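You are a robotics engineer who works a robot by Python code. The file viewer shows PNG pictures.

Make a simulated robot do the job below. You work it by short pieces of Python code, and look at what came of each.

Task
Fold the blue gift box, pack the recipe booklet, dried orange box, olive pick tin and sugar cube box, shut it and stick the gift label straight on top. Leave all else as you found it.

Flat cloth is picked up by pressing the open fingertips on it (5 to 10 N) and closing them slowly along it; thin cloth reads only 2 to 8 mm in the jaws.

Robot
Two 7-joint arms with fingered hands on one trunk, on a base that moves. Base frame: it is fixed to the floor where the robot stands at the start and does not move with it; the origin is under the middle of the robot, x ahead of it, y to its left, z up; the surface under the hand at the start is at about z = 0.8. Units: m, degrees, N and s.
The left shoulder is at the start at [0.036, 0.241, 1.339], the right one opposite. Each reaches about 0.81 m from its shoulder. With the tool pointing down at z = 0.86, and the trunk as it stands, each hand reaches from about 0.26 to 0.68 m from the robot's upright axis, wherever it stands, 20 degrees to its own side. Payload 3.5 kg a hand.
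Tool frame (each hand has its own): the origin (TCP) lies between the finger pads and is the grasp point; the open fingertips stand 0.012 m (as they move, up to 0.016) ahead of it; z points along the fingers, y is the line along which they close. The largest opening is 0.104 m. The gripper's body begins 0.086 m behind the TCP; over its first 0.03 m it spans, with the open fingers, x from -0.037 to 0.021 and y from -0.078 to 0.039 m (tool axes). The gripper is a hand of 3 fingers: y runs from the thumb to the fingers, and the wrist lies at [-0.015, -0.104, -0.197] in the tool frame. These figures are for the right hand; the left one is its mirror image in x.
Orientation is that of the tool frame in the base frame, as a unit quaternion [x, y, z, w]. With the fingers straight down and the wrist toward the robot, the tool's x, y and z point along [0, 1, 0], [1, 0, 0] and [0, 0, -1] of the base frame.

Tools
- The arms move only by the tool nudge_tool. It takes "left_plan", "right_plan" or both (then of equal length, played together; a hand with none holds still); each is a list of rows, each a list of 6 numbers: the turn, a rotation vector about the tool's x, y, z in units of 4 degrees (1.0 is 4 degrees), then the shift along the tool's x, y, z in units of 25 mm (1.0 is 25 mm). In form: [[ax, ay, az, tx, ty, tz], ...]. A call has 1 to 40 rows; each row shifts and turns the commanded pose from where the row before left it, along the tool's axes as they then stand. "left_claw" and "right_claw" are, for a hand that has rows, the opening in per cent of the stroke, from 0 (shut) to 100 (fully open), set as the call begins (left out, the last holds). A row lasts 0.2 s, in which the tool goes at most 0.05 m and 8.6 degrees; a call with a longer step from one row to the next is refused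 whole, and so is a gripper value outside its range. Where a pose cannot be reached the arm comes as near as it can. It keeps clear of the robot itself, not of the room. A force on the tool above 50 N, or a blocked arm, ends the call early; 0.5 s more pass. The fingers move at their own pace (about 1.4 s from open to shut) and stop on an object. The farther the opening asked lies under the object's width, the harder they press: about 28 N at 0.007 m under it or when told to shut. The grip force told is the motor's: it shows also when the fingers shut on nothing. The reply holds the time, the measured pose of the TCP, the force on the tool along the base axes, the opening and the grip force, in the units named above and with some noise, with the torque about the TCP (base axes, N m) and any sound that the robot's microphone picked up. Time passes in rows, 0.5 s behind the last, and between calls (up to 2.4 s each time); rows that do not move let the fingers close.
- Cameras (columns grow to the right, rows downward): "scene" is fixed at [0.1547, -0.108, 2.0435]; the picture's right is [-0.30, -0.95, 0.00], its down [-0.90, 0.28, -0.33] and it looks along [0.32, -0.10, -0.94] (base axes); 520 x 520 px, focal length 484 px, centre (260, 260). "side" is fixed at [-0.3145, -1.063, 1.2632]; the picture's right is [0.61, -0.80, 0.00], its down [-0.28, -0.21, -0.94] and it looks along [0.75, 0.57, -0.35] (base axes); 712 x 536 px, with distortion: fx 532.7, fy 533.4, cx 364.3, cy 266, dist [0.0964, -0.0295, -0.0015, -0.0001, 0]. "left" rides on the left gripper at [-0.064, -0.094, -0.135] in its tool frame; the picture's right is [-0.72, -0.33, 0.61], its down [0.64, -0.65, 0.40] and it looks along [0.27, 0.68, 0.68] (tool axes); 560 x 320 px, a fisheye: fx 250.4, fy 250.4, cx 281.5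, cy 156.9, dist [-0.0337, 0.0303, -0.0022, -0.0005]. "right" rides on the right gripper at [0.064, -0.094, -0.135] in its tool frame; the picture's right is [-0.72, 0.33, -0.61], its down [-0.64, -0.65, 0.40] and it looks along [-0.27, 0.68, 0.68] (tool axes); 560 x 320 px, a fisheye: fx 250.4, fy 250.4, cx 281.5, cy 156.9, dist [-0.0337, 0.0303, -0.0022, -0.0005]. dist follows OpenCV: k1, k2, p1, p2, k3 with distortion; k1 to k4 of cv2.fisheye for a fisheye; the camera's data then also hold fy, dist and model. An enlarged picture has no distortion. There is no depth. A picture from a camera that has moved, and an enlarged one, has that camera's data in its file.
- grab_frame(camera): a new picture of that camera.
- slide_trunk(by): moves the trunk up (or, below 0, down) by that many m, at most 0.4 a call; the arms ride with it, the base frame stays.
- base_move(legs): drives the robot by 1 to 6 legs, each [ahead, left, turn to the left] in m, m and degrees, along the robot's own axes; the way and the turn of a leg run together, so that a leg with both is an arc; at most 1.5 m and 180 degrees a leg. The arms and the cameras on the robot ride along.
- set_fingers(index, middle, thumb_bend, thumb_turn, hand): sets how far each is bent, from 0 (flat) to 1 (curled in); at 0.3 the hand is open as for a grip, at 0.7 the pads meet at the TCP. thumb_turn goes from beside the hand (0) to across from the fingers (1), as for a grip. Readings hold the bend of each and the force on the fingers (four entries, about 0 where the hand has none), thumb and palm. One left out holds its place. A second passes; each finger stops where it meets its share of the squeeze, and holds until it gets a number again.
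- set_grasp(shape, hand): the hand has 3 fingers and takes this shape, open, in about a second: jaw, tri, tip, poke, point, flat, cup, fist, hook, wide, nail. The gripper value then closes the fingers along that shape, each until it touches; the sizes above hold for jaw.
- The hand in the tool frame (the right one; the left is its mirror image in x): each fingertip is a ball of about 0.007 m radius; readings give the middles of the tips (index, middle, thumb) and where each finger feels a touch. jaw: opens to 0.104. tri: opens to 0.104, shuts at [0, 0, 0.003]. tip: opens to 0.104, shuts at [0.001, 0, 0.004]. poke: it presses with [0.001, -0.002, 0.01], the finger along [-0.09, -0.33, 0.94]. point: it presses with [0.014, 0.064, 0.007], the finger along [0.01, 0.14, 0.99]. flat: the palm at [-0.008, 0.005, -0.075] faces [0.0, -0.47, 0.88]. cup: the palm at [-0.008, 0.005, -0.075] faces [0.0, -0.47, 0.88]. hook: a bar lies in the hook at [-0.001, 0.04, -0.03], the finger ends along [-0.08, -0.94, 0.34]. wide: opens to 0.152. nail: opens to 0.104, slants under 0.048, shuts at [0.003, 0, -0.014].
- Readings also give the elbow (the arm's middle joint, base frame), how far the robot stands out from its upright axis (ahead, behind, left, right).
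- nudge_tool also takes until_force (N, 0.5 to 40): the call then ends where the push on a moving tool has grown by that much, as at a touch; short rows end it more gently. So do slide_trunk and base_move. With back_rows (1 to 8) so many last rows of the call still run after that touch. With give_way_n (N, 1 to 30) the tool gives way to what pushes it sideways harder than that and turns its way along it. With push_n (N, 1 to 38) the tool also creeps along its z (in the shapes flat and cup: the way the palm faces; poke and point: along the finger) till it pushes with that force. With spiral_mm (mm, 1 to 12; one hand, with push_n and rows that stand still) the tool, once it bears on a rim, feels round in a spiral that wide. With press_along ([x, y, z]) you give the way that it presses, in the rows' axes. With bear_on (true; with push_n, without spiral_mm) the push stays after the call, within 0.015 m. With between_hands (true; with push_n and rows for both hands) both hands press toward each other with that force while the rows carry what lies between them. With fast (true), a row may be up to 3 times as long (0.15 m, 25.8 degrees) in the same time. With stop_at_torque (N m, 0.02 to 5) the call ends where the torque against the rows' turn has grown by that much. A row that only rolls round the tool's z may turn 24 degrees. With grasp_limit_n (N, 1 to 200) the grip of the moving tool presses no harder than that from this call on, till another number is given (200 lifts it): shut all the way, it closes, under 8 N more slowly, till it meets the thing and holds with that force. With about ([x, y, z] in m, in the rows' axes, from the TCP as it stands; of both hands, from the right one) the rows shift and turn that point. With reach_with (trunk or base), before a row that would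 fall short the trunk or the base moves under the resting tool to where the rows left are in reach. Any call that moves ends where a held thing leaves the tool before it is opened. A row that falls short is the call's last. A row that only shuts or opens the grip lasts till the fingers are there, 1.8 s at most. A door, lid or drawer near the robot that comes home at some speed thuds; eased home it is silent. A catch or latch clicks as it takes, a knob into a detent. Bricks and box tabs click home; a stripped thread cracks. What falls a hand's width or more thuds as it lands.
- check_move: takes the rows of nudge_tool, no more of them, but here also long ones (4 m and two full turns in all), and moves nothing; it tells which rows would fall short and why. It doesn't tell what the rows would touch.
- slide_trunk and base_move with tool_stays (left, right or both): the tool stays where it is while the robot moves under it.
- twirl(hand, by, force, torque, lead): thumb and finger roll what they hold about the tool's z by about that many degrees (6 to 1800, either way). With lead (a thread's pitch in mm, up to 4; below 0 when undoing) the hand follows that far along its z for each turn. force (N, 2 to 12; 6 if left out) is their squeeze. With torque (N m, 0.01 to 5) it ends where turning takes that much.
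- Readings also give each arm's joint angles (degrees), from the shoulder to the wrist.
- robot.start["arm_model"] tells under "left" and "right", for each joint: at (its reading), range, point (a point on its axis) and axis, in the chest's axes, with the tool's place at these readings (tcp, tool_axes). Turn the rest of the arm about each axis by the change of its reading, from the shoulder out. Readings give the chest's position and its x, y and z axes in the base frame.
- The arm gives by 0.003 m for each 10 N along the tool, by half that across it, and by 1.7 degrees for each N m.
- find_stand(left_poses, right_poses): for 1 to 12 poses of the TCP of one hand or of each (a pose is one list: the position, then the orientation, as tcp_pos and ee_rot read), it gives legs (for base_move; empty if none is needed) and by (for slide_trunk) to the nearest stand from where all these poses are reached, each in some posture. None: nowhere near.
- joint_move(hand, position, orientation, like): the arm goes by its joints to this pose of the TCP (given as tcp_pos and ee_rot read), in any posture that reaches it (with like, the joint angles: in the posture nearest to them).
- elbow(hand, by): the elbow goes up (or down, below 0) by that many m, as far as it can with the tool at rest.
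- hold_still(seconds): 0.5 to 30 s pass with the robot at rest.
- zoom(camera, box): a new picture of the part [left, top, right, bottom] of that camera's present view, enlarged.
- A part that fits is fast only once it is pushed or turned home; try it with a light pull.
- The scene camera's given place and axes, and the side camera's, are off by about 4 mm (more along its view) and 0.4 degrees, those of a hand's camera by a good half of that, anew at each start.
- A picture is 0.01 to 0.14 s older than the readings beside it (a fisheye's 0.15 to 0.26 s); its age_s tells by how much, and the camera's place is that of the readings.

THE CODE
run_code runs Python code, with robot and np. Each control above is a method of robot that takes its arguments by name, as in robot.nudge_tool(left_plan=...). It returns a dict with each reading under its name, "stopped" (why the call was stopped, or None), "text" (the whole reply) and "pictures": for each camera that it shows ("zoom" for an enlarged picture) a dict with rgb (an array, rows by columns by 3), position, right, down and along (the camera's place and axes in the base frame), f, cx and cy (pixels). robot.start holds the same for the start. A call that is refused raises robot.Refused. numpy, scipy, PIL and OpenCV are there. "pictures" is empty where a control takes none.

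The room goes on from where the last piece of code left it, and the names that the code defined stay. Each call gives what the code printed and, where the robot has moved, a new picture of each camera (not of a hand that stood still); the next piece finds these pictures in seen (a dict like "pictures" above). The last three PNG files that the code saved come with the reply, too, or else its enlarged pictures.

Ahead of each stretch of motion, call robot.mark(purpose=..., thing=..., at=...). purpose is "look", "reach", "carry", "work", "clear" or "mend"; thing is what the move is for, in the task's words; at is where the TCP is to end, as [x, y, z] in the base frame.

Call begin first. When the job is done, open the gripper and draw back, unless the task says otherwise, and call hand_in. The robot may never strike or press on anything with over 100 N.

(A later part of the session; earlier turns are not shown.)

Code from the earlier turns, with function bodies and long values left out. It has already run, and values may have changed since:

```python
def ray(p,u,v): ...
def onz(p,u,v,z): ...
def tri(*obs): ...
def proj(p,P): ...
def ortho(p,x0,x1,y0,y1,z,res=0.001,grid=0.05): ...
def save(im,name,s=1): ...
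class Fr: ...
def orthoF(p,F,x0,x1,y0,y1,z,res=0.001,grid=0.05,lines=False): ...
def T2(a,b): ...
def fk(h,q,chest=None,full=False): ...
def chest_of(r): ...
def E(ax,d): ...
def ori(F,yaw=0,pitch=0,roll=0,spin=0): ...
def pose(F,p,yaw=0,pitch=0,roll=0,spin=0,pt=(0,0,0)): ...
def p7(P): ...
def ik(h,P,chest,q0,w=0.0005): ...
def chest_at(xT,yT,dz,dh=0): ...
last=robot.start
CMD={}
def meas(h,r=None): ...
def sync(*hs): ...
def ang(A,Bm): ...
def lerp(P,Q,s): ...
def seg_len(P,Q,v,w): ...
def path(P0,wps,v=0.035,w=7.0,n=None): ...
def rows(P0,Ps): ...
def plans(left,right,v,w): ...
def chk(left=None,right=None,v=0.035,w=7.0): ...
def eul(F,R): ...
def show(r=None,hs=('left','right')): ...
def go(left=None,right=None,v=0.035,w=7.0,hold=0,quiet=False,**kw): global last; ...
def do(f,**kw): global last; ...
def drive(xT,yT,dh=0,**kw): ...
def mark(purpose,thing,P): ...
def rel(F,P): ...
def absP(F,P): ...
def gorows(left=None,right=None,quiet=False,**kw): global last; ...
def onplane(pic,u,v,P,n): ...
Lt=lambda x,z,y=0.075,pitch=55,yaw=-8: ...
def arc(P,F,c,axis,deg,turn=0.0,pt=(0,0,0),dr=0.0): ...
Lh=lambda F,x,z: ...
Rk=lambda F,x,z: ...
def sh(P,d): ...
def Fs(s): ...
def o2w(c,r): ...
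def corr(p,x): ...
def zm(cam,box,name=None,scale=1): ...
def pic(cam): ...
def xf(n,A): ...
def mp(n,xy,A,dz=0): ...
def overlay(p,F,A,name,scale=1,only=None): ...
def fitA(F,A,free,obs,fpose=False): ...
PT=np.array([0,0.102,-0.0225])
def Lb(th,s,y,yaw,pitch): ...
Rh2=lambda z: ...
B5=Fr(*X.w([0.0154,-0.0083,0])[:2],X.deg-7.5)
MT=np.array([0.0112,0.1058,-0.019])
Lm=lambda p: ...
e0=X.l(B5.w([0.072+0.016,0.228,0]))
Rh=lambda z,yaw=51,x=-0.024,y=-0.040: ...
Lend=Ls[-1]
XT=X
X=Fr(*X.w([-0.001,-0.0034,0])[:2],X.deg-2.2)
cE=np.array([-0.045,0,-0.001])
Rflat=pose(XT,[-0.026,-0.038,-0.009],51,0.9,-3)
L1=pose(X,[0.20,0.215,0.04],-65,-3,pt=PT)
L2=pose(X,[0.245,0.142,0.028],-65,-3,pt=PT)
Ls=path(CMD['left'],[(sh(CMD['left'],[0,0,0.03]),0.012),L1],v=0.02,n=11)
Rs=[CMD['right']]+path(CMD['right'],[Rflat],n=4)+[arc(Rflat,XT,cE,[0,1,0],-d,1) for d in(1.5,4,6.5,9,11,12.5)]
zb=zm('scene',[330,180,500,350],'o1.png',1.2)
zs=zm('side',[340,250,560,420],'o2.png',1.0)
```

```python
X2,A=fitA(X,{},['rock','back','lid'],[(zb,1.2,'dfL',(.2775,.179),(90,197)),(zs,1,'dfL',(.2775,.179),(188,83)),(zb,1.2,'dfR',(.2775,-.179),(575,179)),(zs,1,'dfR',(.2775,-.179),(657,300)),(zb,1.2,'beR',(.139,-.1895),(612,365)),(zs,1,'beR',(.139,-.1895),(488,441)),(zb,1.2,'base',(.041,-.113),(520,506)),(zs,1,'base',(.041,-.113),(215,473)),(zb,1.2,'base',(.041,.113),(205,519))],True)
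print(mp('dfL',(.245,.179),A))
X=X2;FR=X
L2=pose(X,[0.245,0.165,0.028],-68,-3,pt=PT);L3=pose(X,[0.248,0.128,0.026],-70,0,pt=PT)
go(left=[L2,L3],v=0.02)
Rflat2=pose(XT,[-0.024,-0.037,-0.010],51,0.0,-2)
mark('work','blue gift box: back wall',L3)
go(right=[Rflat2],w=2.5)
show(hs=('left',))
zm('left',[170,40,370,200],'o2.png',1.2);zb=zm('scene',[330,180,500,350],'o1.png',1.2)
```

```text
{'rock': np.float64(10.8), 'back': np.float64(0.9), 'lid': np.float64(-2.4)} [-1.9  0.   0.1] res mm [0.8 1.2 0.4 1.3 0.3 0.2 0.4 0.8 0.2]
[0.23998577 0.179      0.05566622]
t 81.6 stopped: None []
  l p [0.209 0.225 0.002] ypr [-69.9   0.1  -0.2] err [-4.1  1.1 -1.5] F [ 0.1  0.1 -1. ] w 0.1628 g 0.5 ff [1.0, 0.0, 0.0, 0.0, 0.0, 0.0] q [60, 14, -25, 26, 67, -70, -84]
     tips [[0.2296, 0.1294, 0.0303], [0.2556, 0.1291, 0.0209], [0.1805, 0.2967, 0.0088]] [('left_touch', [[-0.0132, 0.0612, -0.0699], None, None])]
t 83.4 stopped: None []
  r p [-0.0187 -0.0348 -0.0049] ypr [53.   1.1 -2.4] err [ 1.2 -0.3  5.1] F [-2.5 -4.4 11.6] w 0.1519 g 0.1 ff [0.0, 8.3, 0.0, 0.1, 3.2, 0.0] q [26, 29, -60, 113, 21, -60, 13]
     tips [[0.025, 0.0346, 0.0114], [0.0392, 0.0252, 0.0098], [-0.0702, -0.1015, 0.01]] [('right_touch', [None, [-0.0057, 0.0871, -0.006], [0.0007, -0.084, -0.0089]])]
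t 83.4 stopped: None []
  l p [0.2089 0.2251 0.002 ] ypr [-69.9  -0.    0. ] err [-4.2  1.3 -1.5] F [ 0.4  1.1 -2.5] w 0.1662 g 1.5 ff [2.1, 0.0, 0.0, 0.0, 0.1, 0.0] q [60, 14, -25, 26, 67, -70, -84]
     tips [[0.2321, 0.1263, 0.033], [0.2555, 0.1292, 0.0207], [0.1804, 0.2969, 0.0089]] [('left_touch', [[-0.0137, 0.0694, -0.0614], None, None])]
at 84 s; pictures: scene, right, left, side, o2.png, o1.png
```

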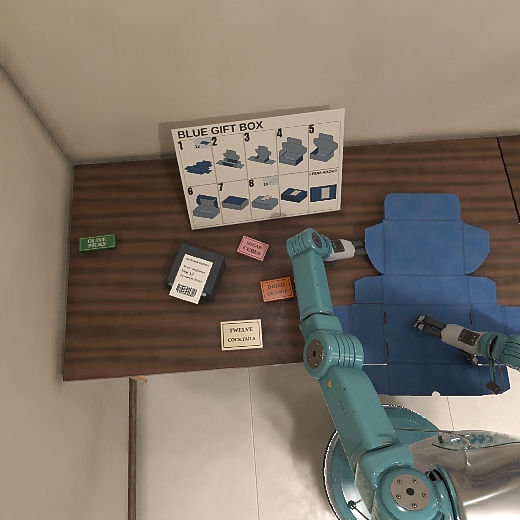

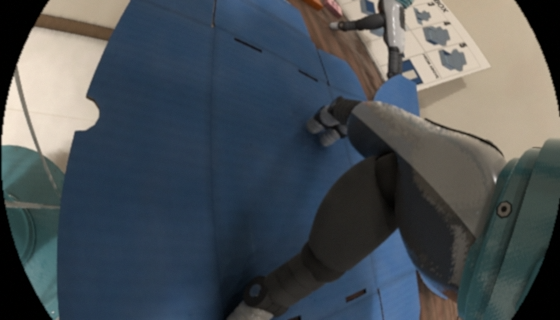

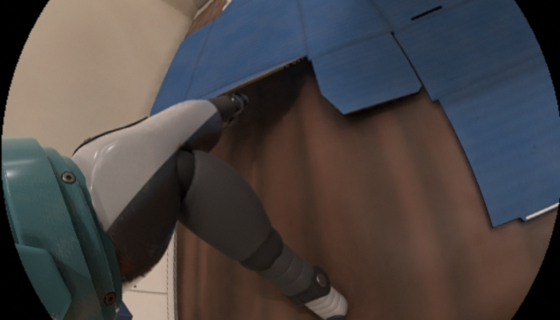

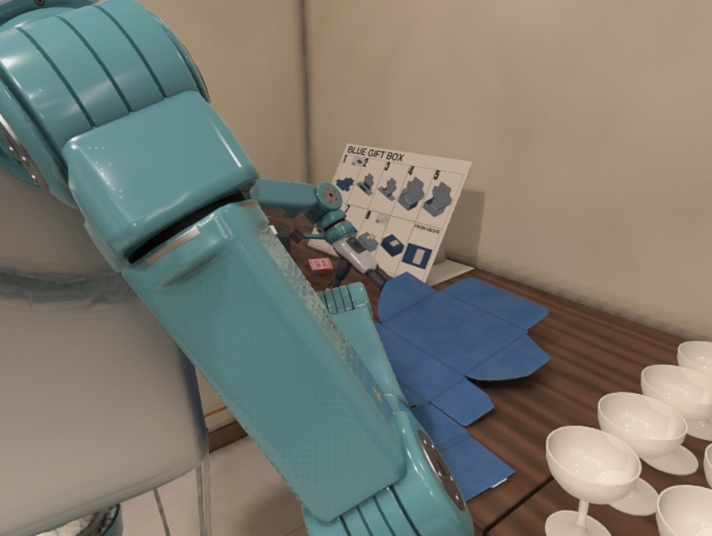

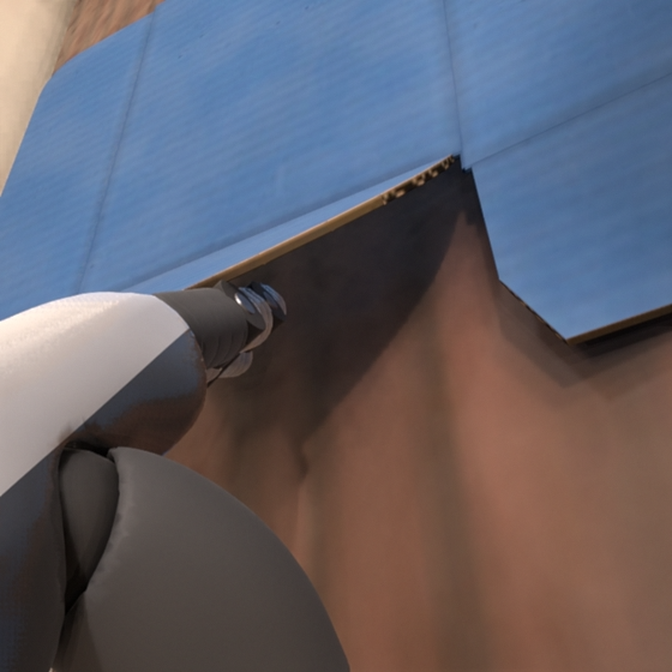

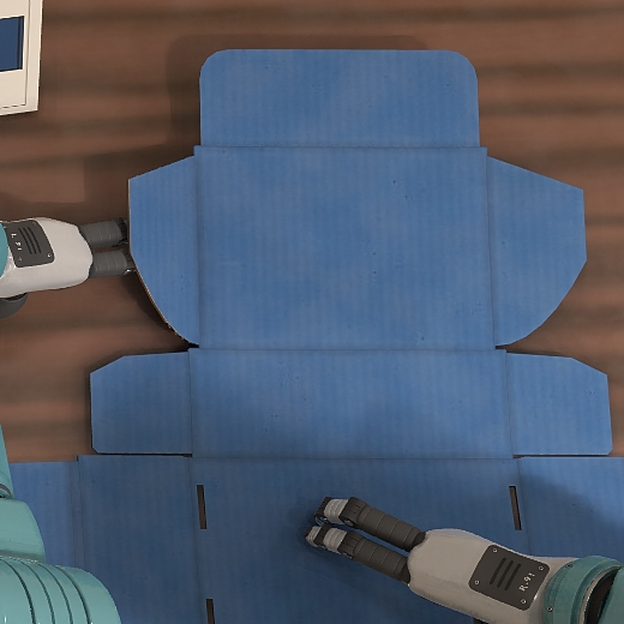

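```python
zs=zm('side',[340,250,560,420],'o2.png',1.0)
X2,A=fitA(X,{},['rock','back','lid','dfL'],[(zb,1.2,'dfL',(.2775,.179),(130,179)),(zb,1.2,'dfR',(.2775,-.179),(583,191)),(zb,1.2,'beR',(.139,-.1895),(606,375)),(zb,1.2,'beL',(.139,.1895),(91,372)),(zb,1.2,'lid',(.309,.1085),(195,146)),(zb,1.2,'base',(.041,-.113),(515,508)),(zb,1.2,'base',(.041,.113),(202,507))],True)
```

```text
{'rock': np.float64(-0.6), 'back': np.float64(9.2), 'lid': np.float64(4.6), 'dfL': np.float64(34.4)} [ 6.1 -2.1 -2.7] res mm [0.4 0.7 0.7 0.7 0.4 0.1 0.5]
at 84 s; pictures: o2.png
```

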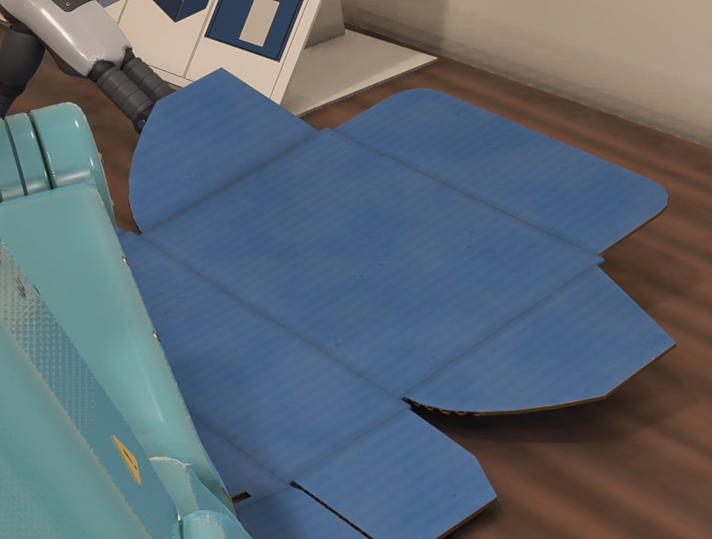

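```python
X=X2;FR=X
c=CMD['right']
gorows(right=[c]*3,push_n=16,bear_on=True,quiet=True)
CMD['right']=(c[0]+[0,0,-0.002],c[1])
stageA=[Lb(18,.155,.13,-70,7),Lb(27,.145,.10,-75,13),Lb(40,.135,.085,-81,16),Lb(58,.12,.08,-86,16)]
stageB=[Lb(75,.105,.08,-89,16),Lb(90,.088,.08,-90,16),Lb(106,.075,.08,-91,16)]
chk(left=stageA+stageB)
mark('work','blue gift box: back wall',stageB[-1])
go(left=stageA,v=0.014,w=4,hold=2)
show(hs=('right',))
```

```text
CHECK 7 left hand would fall short: row 2 (row 2: the arm is stretched; short by 0.01 m and 3.0 degrees; another posture of the arm reaches the last pose; with reach_with the robot looks for a place from which the rows are in reach)
left fingertips at the last pose, as now bent (base frame): [[0.326, -0.537, 0.876], [0.343, -0.557, 0.878], [0.387, -0.388, 0.815]]
t 86.1 stopped: None ['left hand out of reach, approached as far as the arm can: row 4 (row 4: the arm is stretched; short by 0.011 m and 3.0 degrees)']
  l p [0.1896 0.2164 0.0068] ypr [-71.7   7.9  -0. ] err [ 36.5  44.8 -36. ] F [1.6 5.6 6.8] w 0.1588 g 6.4 ff [3.4, 0.0, 0.1, 0.1, 9.6, 0.0] q [66, 10, -19, 9, 71, -70, -100]
     tips [[0.2036, 0.1265, 0.042], [0.2331, 0.1208, 0.0444], [0.1603, 0.2918, 0.0044]] [('left_touch', [[-0.018, 0.0879, -0.0397], None, [-0.0043, -0.0797, -0.0033]])]
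t 86.1 stopped: None ['left hand out of reach, approached as far as the arm can: row 4 (row 4: the arm is stretched; short by 0.011 m and 3.0 degrees)']
  r p [-0.0227 -0.0328 -0.0051] ypr [55.2  1.1 -2.4] err [1.7 0.7 6.9] F [-0.4 -4.2 15.5] w 0.1516 g 0.1 ff [0.0, 9.1, 0.0, 0.0, 6.2, 0.0] q [26, 29, -60, 113, 21, -60, 13]
     tips [[0.0182, 0.0383, 0.0113], [0.0341, 0.0297, 0.0091], [-0.0723, -0.1009, 0.0079]] [('right_touch', [None, [-0.0082, 0.088, -0.0069], [0.0008, -0.084, -0.0087]])]
at 86 s; pictures: scene, left, side
```

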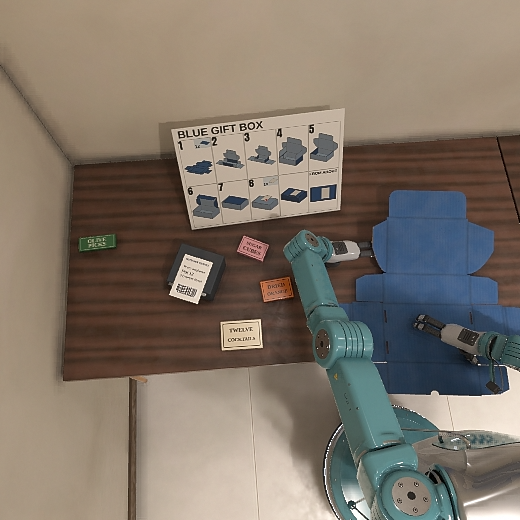

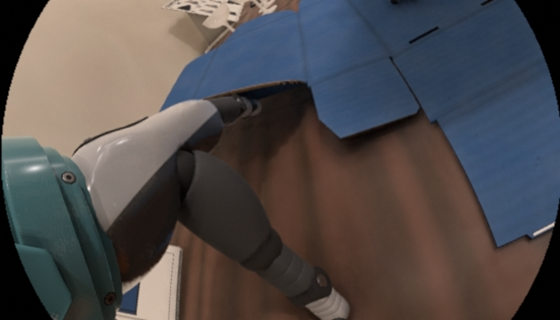

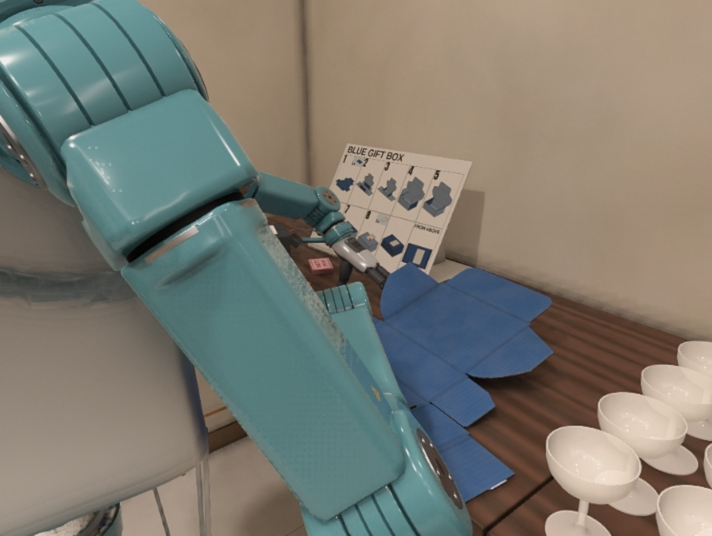

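```python
import re,ast
def getcmd(h):
    def tips(t):
        r=robot.check_move(**{h+'_plan':[[0,0,0]+list(t)]})
        m=re.search(h+r' fingertips at the last pose.*?: (\[\[.*?\]\])',r['text']);return np.array(ast.literal_eval(m.group(1)))
    t0=tips([0,0,0]);M=np.array([(tips(np.eye(3)[i]*40)-t0).mean(0) for i in range(3)]).T
    U,_,Vt=np.linalg.svd(M);R=U@Vt
    return (t0-np.array(last[h+'_fingertips'])@R.T).mean(0),R
for h in('left','right'):
    c=getcmd(h);print(h,X.l(c[0]).round(4),eul(X,c[1]),X.l(CMD[h][0]).round(4),eul(X,CMD[h][1]))
zb=zm('scene',[330,180,500,350],'o1.png',1.2);zs=zm('side',[340,240,560,410],'o2.png',1.0);zl=zm('left',[200,50,340,160],'o3.png',1.2)
```

```text
left [0.1857 0.2117 0.0006] [-71.7   9.4  -0.3] [0.1531 0.1716 0.0428] [-86.  16.   0.]
right [-0.0248 -0.0336 -0.013 ] [55.7 -0.  -2.2] [-0.0245 -0.0335 -0.012 ] [55.8 -0.  -2. ]
at 87 s; pictures: scene, side, o1.png, o2.png, o3.png
```

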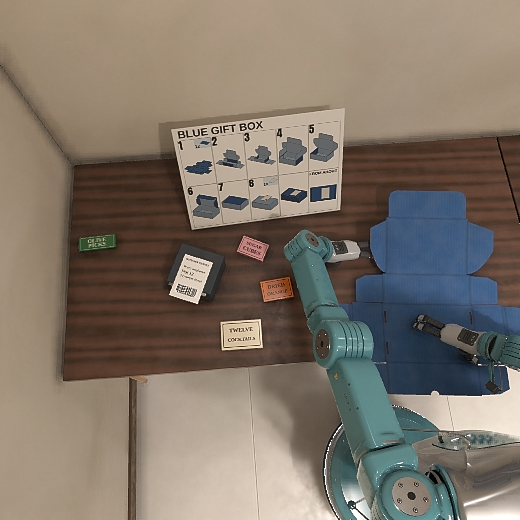

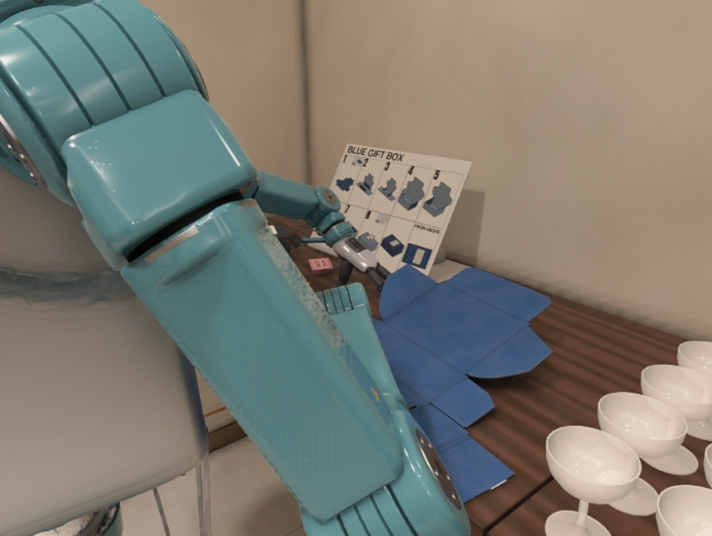

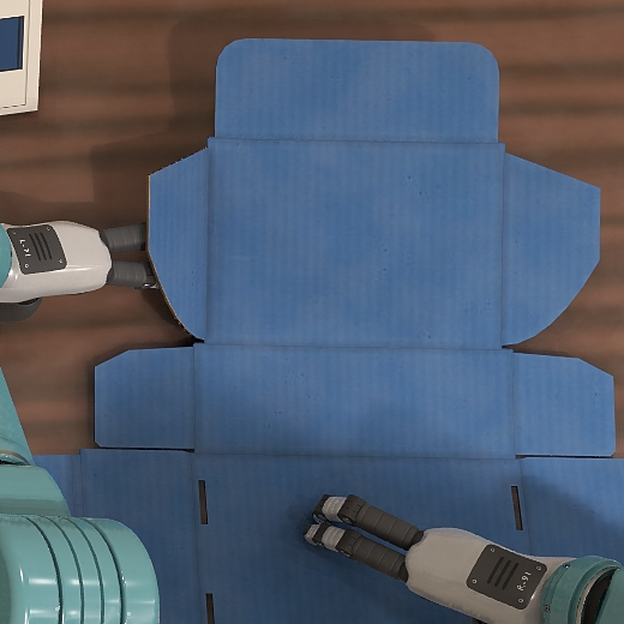

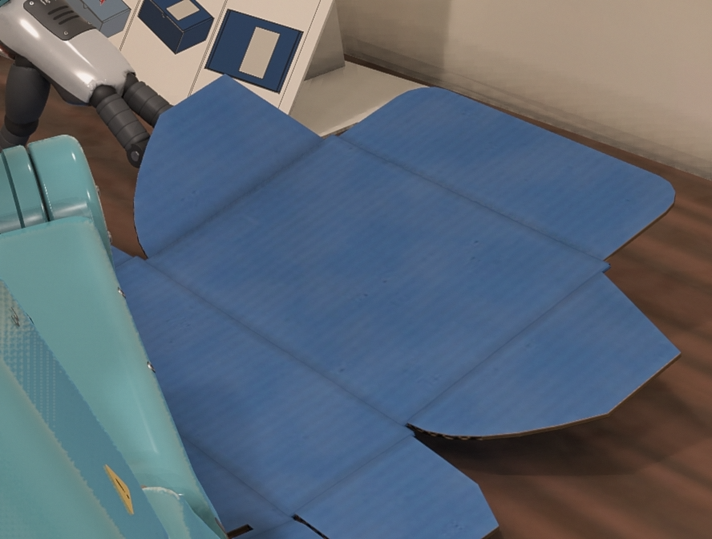

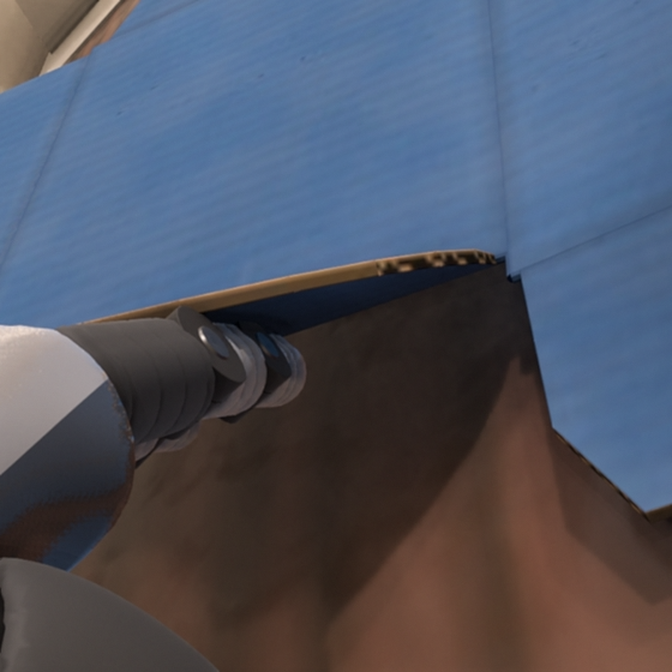

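```python
X2,A=fitA(X,A,['back','lid','dfL'],[(zb,1.2,'dfL',(.2775,.179),(150,176)),(zs,1,'dfL',(.2775,.179),(226,74)),(zb,1.2,'dfR',(.2775,-.179),(600,188)),(zs,1,'dfR',(.2775,-.179),(679,351)),(zb,1.2,'beR',(.139,-.1895),(613,376)),(zs,1,'beR',(.139,-.1895),(497,525)),(zb,1.2,'beL',(.139,.1895),(96,366)),(zb,1.2,'lid',(.309,.1085),(209,138)),(zb,1.2,'base',(.041,-.113),(517,508)),(zb,1.2,'base',(.041,.113),(203,502))],True)
X=X2;FR=X;print(X.deg-XT.deg,XT.l(X.o))
CMD['left']=getcmd('left');CMD['right']=getcmd('right')
show()
print([mp('lid',(x,.1085),A).round(4) for x in(.157,.2,.23)])
```

```text
{'back': np.float64(15.1), 'lid': np.float64(4.0), 'dfL': np.float64(40.8)} [ 1.3 -0.3 -0.8] res mm [1.4 1.3 0.4 1.4 0.6 1.1 1.1 0.3 0.5 0.3]
-5.541128277341924 [ 0.0044822  -0.00612027  0.        ]
t 86.1 stopped: None ['left hand out of reach, approached as far as the arm can: row 4 (row 4: the arm is stretched; short by 0.011 m and 3.0 degrees)']
  l p [0.1854 0.2193 0.0068] ypr [-70.9   7.9  -0. ] err [3.8 4.8 6.2] F [1.5 5.6 6.8] w 0.1588 g 6.4 ff [3.4, 0.0, 0.1, 0.1, 9.6, 0.0] q [66, 10, -19, 9, 71, -70, -100]
     tips [[0.2005, 0.1295, 0.042], [0.2301, 0.1242, 0.0444], [0.155, 0.2943, 0.0044]] [('left_touch', [[-0.018, 0.0879, -0.0397], None, [-0.0043, -0.0797, -0.0033]])]
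  r p [-0.0236 -0.0327 -0.0051] ypr [56.   1.1 -2.4] err [2.1 0.9 7.9] F [-0.3 -4.2 15.5] w 0.1516 g 0.1 ff [0.0, 9.1, 0.0, 0.0, 6.2, 0.0] q [26, 29, -60, 113, 21, -60, 13]
     tips [[0.0163, 0.0389, 0.0113], [0.0324, 0.0305, 0.0091], [-0.0723, -0.1016, 0.0079]] [('right_touch', [None, [-0.0082, 0.088, -0.0069], [0.0008, -0.084, -0.0087]])]
[array([0.1545, 0.1085, 0.0203]), array([0.1953, 0.1085, 0.0339]), array([0.2238, 0.1085, 0.0434])]
at 87 s; pictures: scene, side
```

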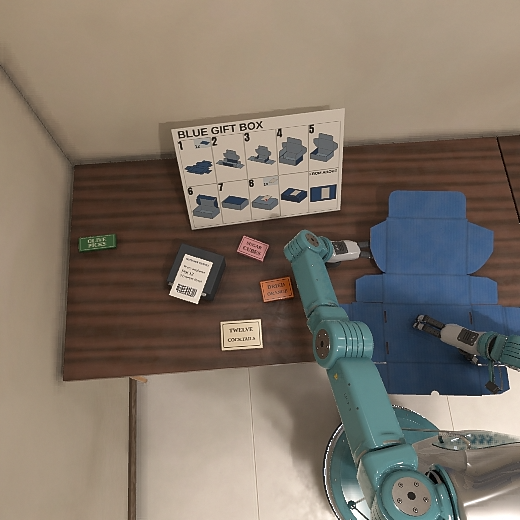

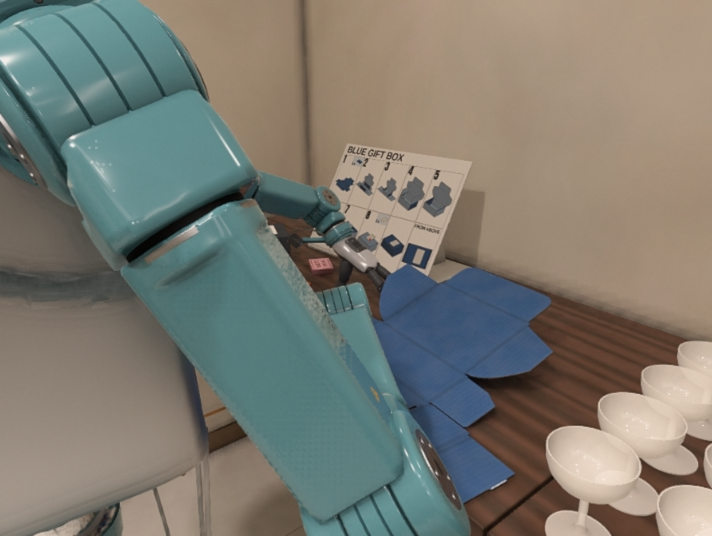

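```python
def ok(left=None,right=None,v=0.035,w=7.0):
    d=plans(left,right,v,w)
    r=robot.check_move(**{h+'_plan':rows(CMD[h],x) for h,x in d.items()})
    good='every row is in reach' in r['text'] and 'fall short' not in r['text']
    if not good: print('CHECK',r['text'][:700])
    return good
def GO(left=None,right=None,v=0.035,w=7.0,**kw):
    assert ok(left,right,v,w),'not in reach'
    r=go(left,right,v,w,**kw)
    if r['stopped'] or 'push_n' in kw or 'out of reach' in r['text']:
        for h in('left','right'): CMD[h]=getcmd(h)
    return r
IX=np.array([-0.0126,0.098,-0.026])
def Li(th,s,y,yaw,pitch,d=0.0115):
    t=np.radians(th)
    return pose(X,[0.078+s*np.cos(t)+d*np.sin(t),y,0.002+s*np.sin(t)-d*np.cos(t)],yaw,pitch,pt=IX)
q=X.l(CMD['left'][0]+CMD['left'][1]@IX);print(q,np.degrees(np.arctan2(q[2]-0.002,q[0]-0.078)),np.hypot(q[2]-0.002,q[0]-0.078))
stageA=[Li(24,.126,.123,-70,9,0),Li(33,.124,.121,-72,12,0),Li(45,.122,.12,-76,14,0),Li(57,.12,.12,-80,15,0)]
GO(left=stageA,v=0.012,w=4,hold=2)
show(hs=('right',))
zb=zm('scene',[330,180,500,350],'o1.png',1.2);zs=zm('side',[340,200,560,370],'o2.png',1.0)
```

```text
[0.19986713 0.12303793 0.04225617] 18.279855175006706 0.12834390049505312
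t 89.4 stopped: None []
  l p [0.1434 0.2085 0.056 ] ypr [-79.6  14.8  -0.2] err [ 2.9 -0.2  3.8] F [ 1.5  0.9 -0.9] w 0.1536 g 1.5 ff [2.3, 0.0, 0.1, 0.0, 0.1, 0.1] q [49, 21, -20, 51, 80, -84, -86]
     tips [[0.155, 0.1254, 0.0976], [0.1718, 0.1151, 0.1017], [0.1174, 0.2802, 0.0424]] [('left_touch', [[-0.0093, 0.0958, -0.0249], None, None])]
t 89.4 stopped: None []
  r p [-0.0237 -0.0316 -0.0066] ypr [56.   1.3 -2.3] err [2.  2.  6.4] F [-0.6 -1.  15.8] w 0.1522 g 0.2 ff [0.0, 9.6, 0.1, 0.1, 5.5, 0.0] q [26, 29, -60, 113, 21, -60, 14]
     tips [[0.0162, 0.0399, 0.0101], [0.0305, 0.0309, 0.0099], [-0.0721, -0.1011, 0.0078]] [('right_touch', [None, [-0.0066, 0.0862, -0.0068], [-0.0004, -0.0845, -0.0107]])]
at 90 s; pictures: scene, left, side, o1.png, o2.png
```

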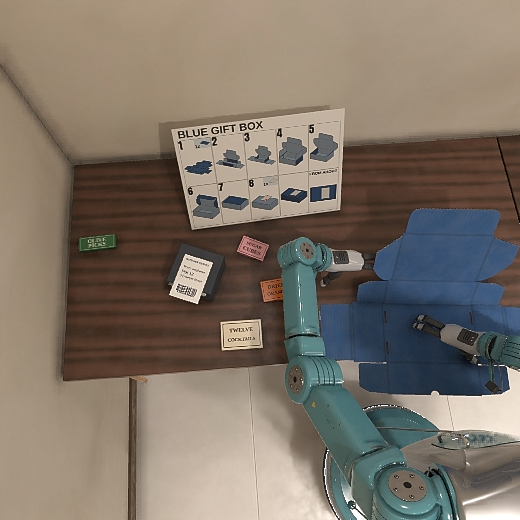

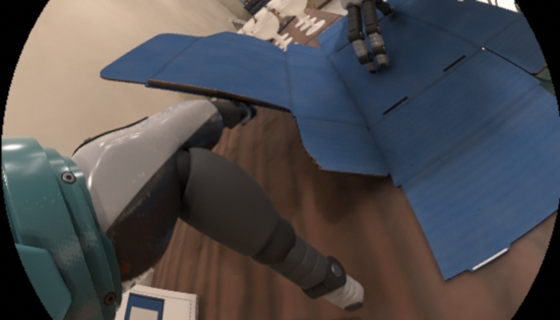

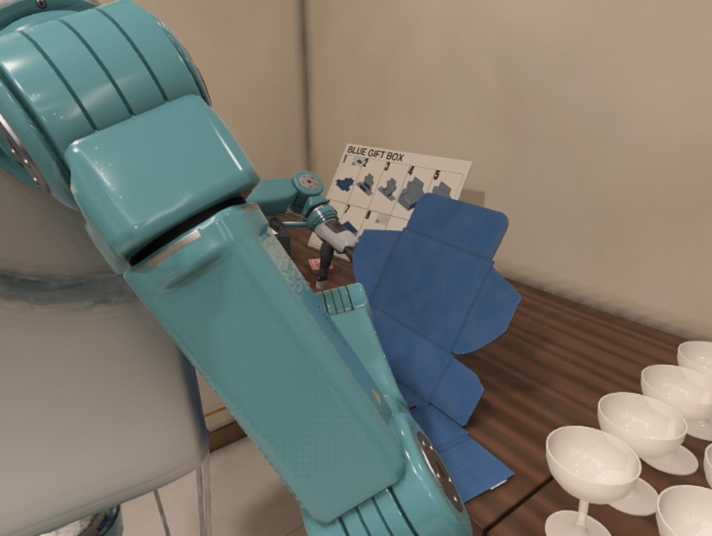

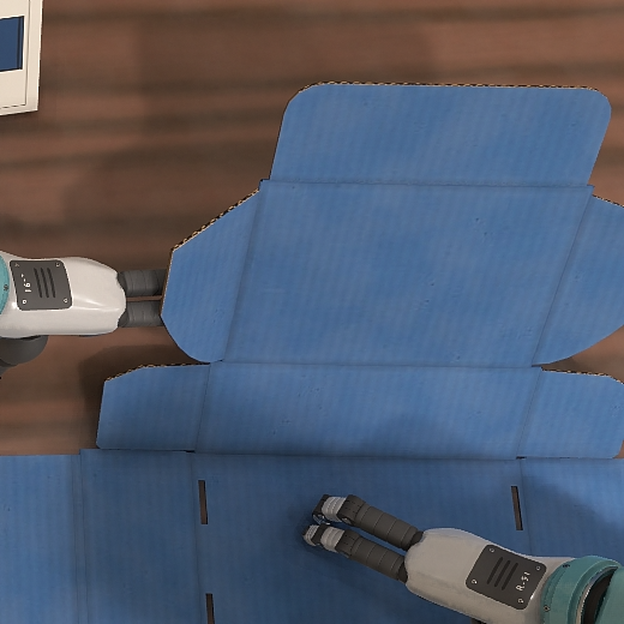

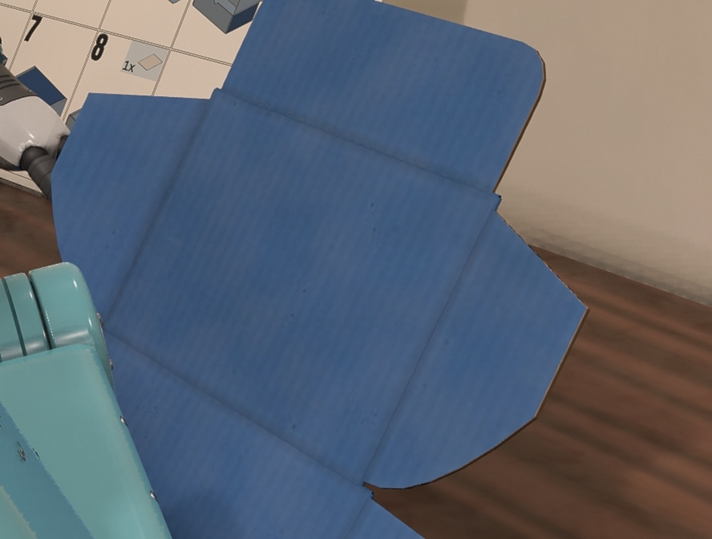

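```python
X2,A=fitA(X,A,['back','lid','dfL'],[(zb,1.2,'dfL',(.2775,.179),(174,252)),(zs,1,'dfL',(.2775,.179),(88,94)),(zs,1,'dfR',(.2775,-.179),(586,308)),(zb,1.2,'beL',(.139,.1895),(105,381)),(zb,1.2,'lid',(.309,.1085),(262,181)),(zs,1,'lid',(.309,.1085),(216,89)),(zb,1.2,'lid',(.309,-.1085),(594,186)),(zb,1.2,'back',(.157,-.1165),(541,366)),(zb,1.2,'base',(.041,-.113),(517,508)),(zb,1.2,'base',(.041,.113),(203,502))],True)
th=A['back']
stageB=[Li(th-4,.115,.115,-82,15),Li(th-2,.10,.08,-86,15),Li(th+12,.092,.075,-89,15),Li(75,.085,.075,-90,15),Li(90,.078,.075,-91,15),Li(102,.073,.075,-92,15),Li(112,.071,.075,-93,15)]
GO(left=stageB,v=0.012,w=4,hold=2)
show(hs=('right',))
zb=zm('scene',[350,220,520,390],'o1.png',1.2);zs=zm('side',[300,170,540,440],'o2.png',1.0)
```

```text
{'back': np.float64(54.1), 'lid': np.float64(4.1), 'dfL': np.float64(30.9)} [2.3 1.1 0.4] res mm [4.2 3.5 4.  2.1 3.7 3.4 3.  1.2 3.4 1.8]
t 95.3 stopped: None []
  l p [0.0799 0.1618 0.0258] ypr [-92.8  15.2  -0.1] err [ 0.6 -0.3  4.1] F [1.6 1.  1.1] w 0.1674 g 0.7 ff [1.7, 0.1, 0.0, 0.0, 0.1, 0.0] q [40, 18, -20, 62, 78, -90, -89]
     tips [[0.07, 0.0733, 0.0834], [0.0862, 0.0647, 0.0723], [0.0702, 0.2406, 0.0126]] [('left_touch', [[-0.0131, 0.0873, -0.038], None, None])]
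t 95.3 stopped: None []
  r p [-0.0238 -0.0315 -0.0064] ypr [56.1  1.2 -2.5] err [2.  2.1 6.6] F [-0.5 -1.  17.3] w 0.1521 g 0.0 ff [0.1, 9.8, 0.0, 0.0, 6.5, 0.0] q [26, 29, -60, 113, 21, -60, 13]
     tips [[0.016, 0.0402, 0.0102], [0.0312, 0.0319, 0.0087], [-0.072, -0.1011, 0.0081]] [('right_touch', [None, [-0.0069, 0.0871, -0.0062], [0.0004, -0.0837, -0.0096]])]
at 96 s; pictures: scene, left, side, o1.png, o2.png
```

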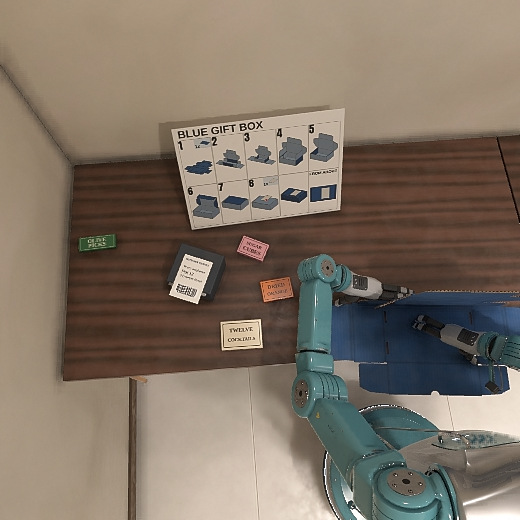

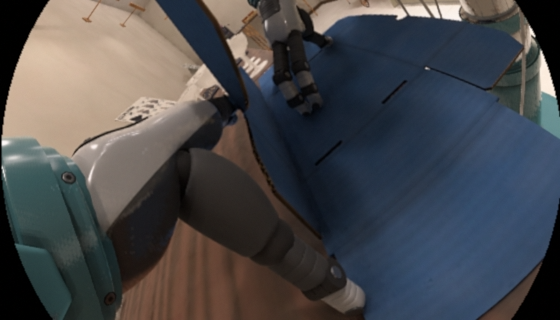

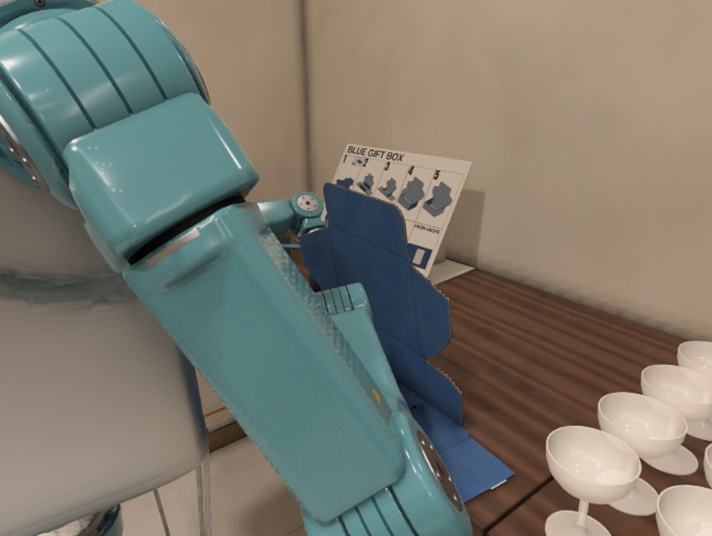

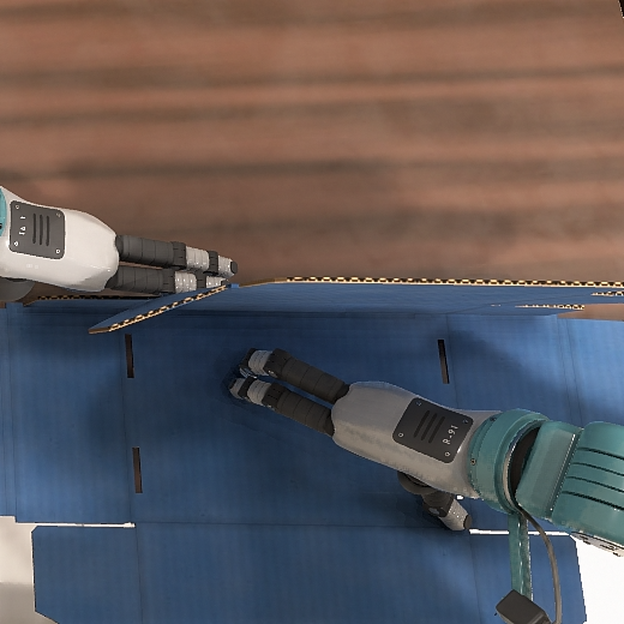

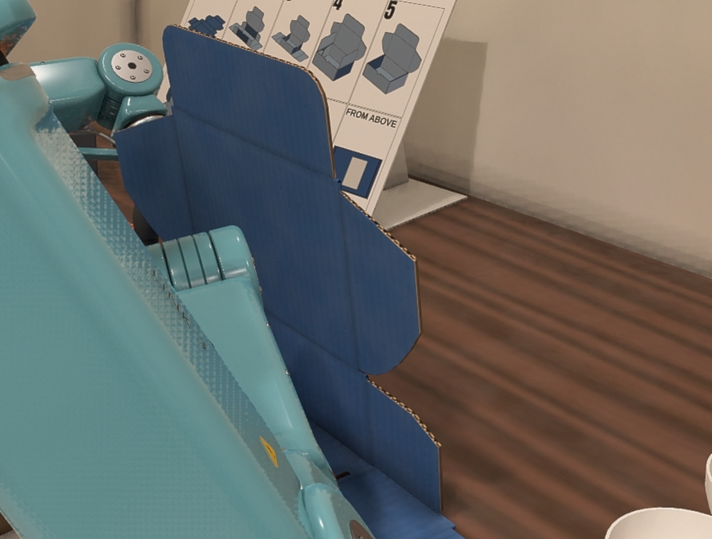

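```python
X2,A=fitA(X,dict(A,back=100),['back','lid','dfL'],[(zb,1.2,'dfL',(.2775,.179),(108,332)),(zs,1,'dfL',(.2775,.179),(116,133)),(zs,1,'dfR',(.2775,-.179),(415,260)),(zs,1,'beR',(.139,-.1895),(439,446)),(zs,1,'lid',(.309,-.1085),(338,183)),(zs,1,'back',(.157,-.1165),(368,378)),(zb,1.2,'base',(.041,-.113),(442,361)),(zb,1.2,'base',(.041,.113),(129,356)),(zb,1.2,'base',(-.041,.113),(137,470))],True)
overlay(zs,X2,A,'o2.png',1.3);overlay(zb,X2,A,'o1.png',1.5)
```

```text
{'back': np.float64(97.8), 'lid': np.float64(2.8), 'dfL': np.float64(25.1)} [-0.1  0.8  0.1] res mm [5.2 5.3 0.8 0.9 0.2 0.5 0.3 0.4 0.2]
at 96 s; pictures: o2.png, o1.png
```

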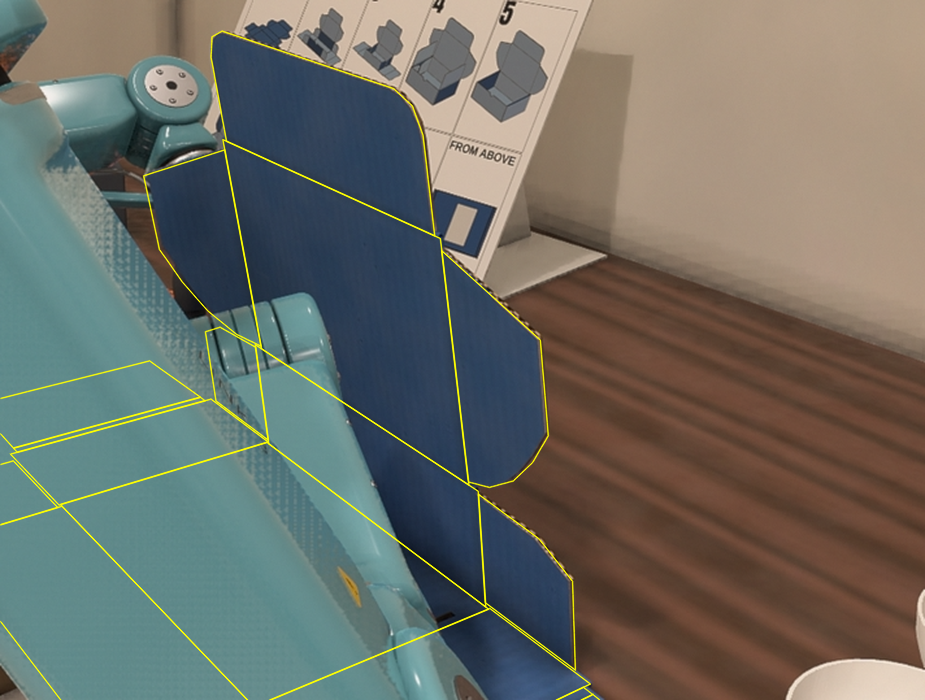

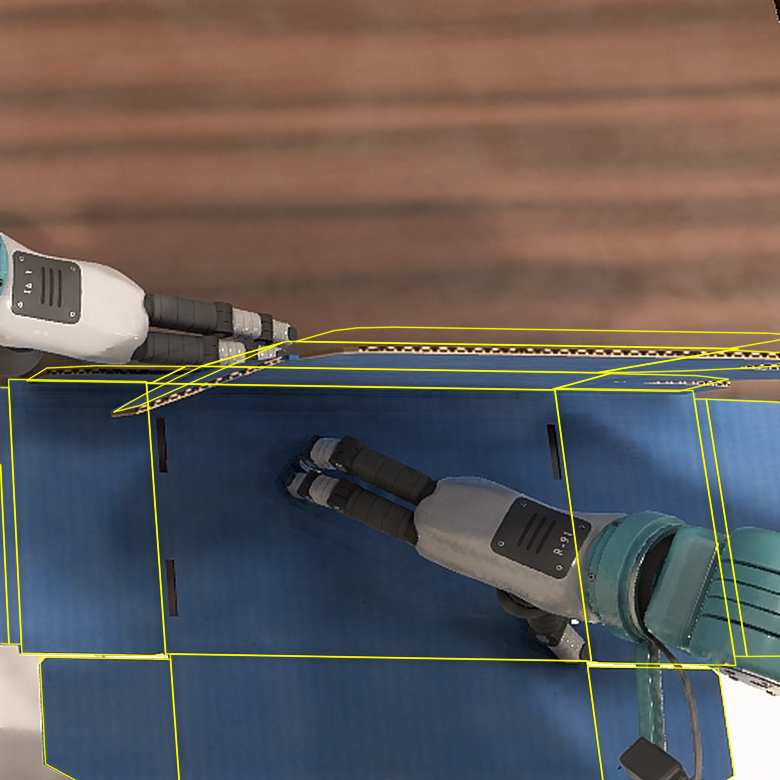

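```python
X=X2;FR=X
Le=lambda x,y,z=0.062,yaw=-95,pitch=5:pose(X,[x,y,z],yaw,pitch,pt=IX)
w=[(Li(116,.071,.075,-93,12),0.004),(Li(100,.069,.085,-93,8),0.012),Le(0.102,0.125),Le(0.104,0.172)]
GO(left=w,v=0.02,hold=1)
zb=zm('scene',[350,220,520,390],'o1.png',1.2);zs=zm('side',[300,170,540,440],'o2.png',1.0)
```

```text
t 98.1 stopped: None []
  l p [0.1282 0.2642 0.034 ] ypr [-94.6   5.8   0. ] err [ 3.3 -1.7  6.4] F [4.9 1.4 7.7] w 0.1543 g 3.7 ff [7.5, 0.1, 0.1, 0.1, 0.0, 0.0] q [60, 20, -24, 30, 73, -93, -107]
     tips [[0.1203, 0.1767, 0.0613], [0.1308, 0.1607, 0.0642], [0.1212, 0.3443, 0.0337]] [('left_touch', [[-0.0049, 0.0979, -0.0166], None, None])]
at 99 s; pictures: scene, left, side, o1.png, o2.png
```

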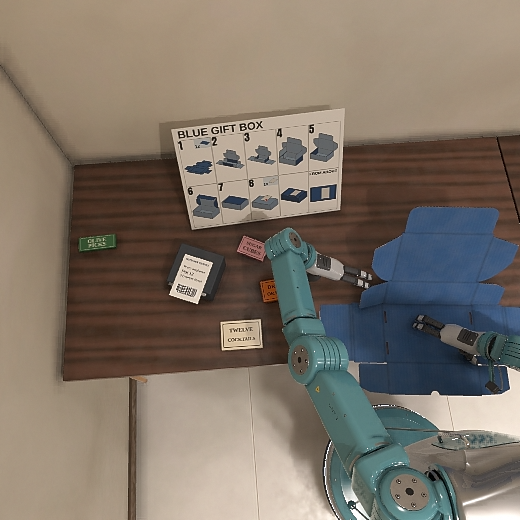

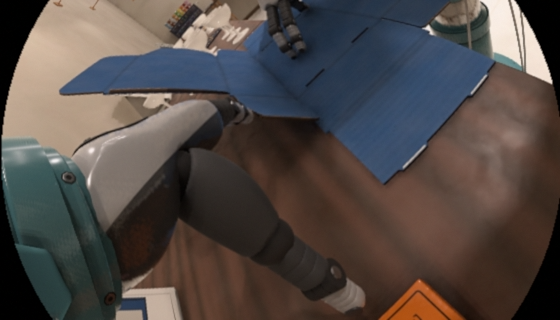

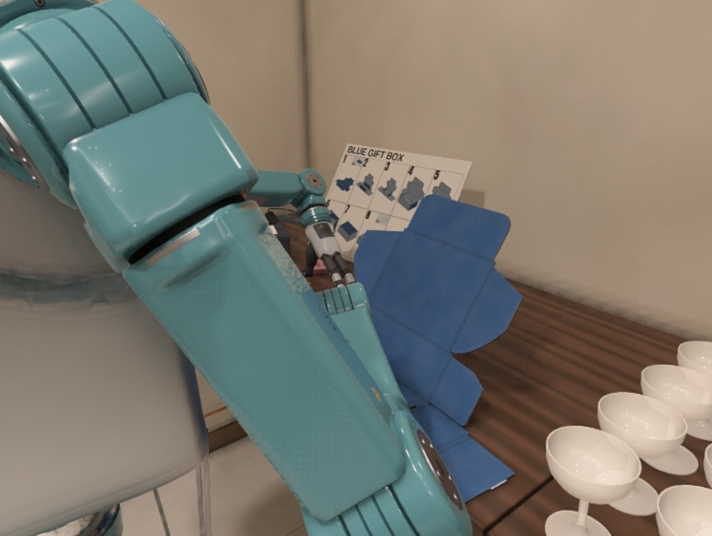

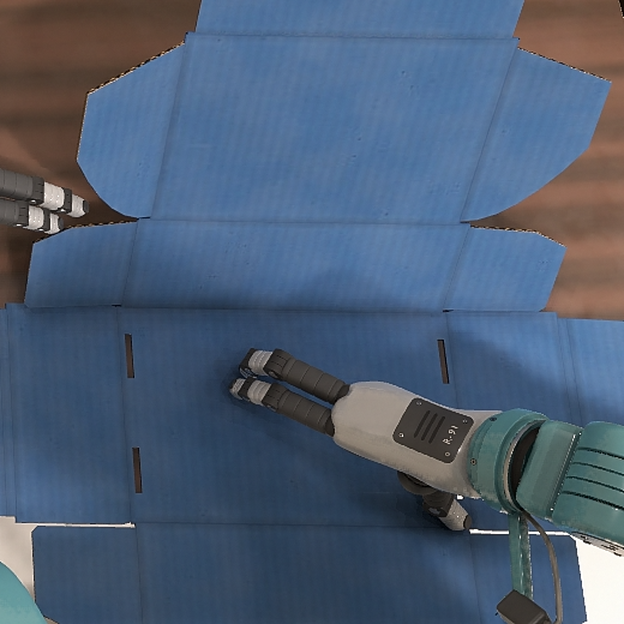

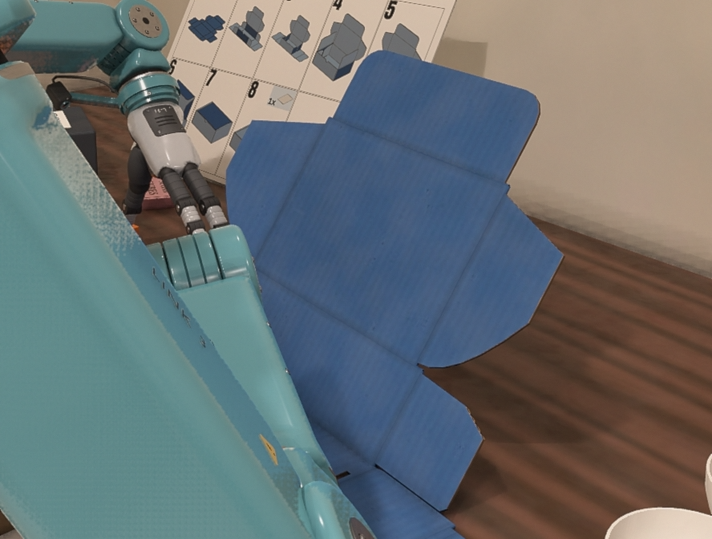

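```python
def fit_back(zb,zs,pts,free=('back','lid')):
    return fitA(X,A,list(free),pts)
_,A=fitA(X,dict(A,back=55),['back','lid','dfL','beL'],[(zb,1.2,'dfL',(.2775,.179),(88,93)),(zs,1,'dfL',(.2775,.179),(250,121)),(zs,1,'dfR',(.2775,-.179),(562,256)),(zs,1,'beR',(.139,-.1895),(483,438)),(zs,1,'lid',(.309,-.1085),(509,186)),(zs,1,'back',(.157,-.1165),(423,371)),(zb,1.2,'beL',(.139,.1895),(33,243)),(zb,1.2,'back',(.157,-.1165),(469,224))])
mark('mend','blue gift box: back wall',Le(0.125,0.205,0.075))
GO(left=[Le(0.112,0.19,0.075,-92),Le(0.118,0.21,0.075,-88)],v=0.015,hold=2)
zb=zm('scene',[350,190,520,360],'o1.png',1.2);zs=zm('side',[300,170,540,440],'o2.png',1.0)
```

```text
{'back': np.float64(56.1), 'lid': np.float64(1.8), 'dfL': np.float64(17.4), 'beL': np.float64(3.0)}  res mm [5.3 4.1 1.2 1.6 0.5 1.  0.8 2.3]
t 100.4 stopped: None []
  l p [0.1291 0.3039 0.0436] ypr [-88.2   5.1   0.1] err [ 1.9 -1.8  3. ] F [-0.1 -0.  -0.2] w 0.1607 g 0.1 ff [0.0, 0.1, 0.0, 0.0, 0.0, 0.1] q [59, 24, -22, 32, 73, -92, -104]
     tips [[0.1204, 0.2098, 0.0773], [0.1433, 0.201, 0.0724], [0.1132, 0.3827, 0.0444]] []
at 100 s; pictures: scene, left, side, o1.png, o2.png
```

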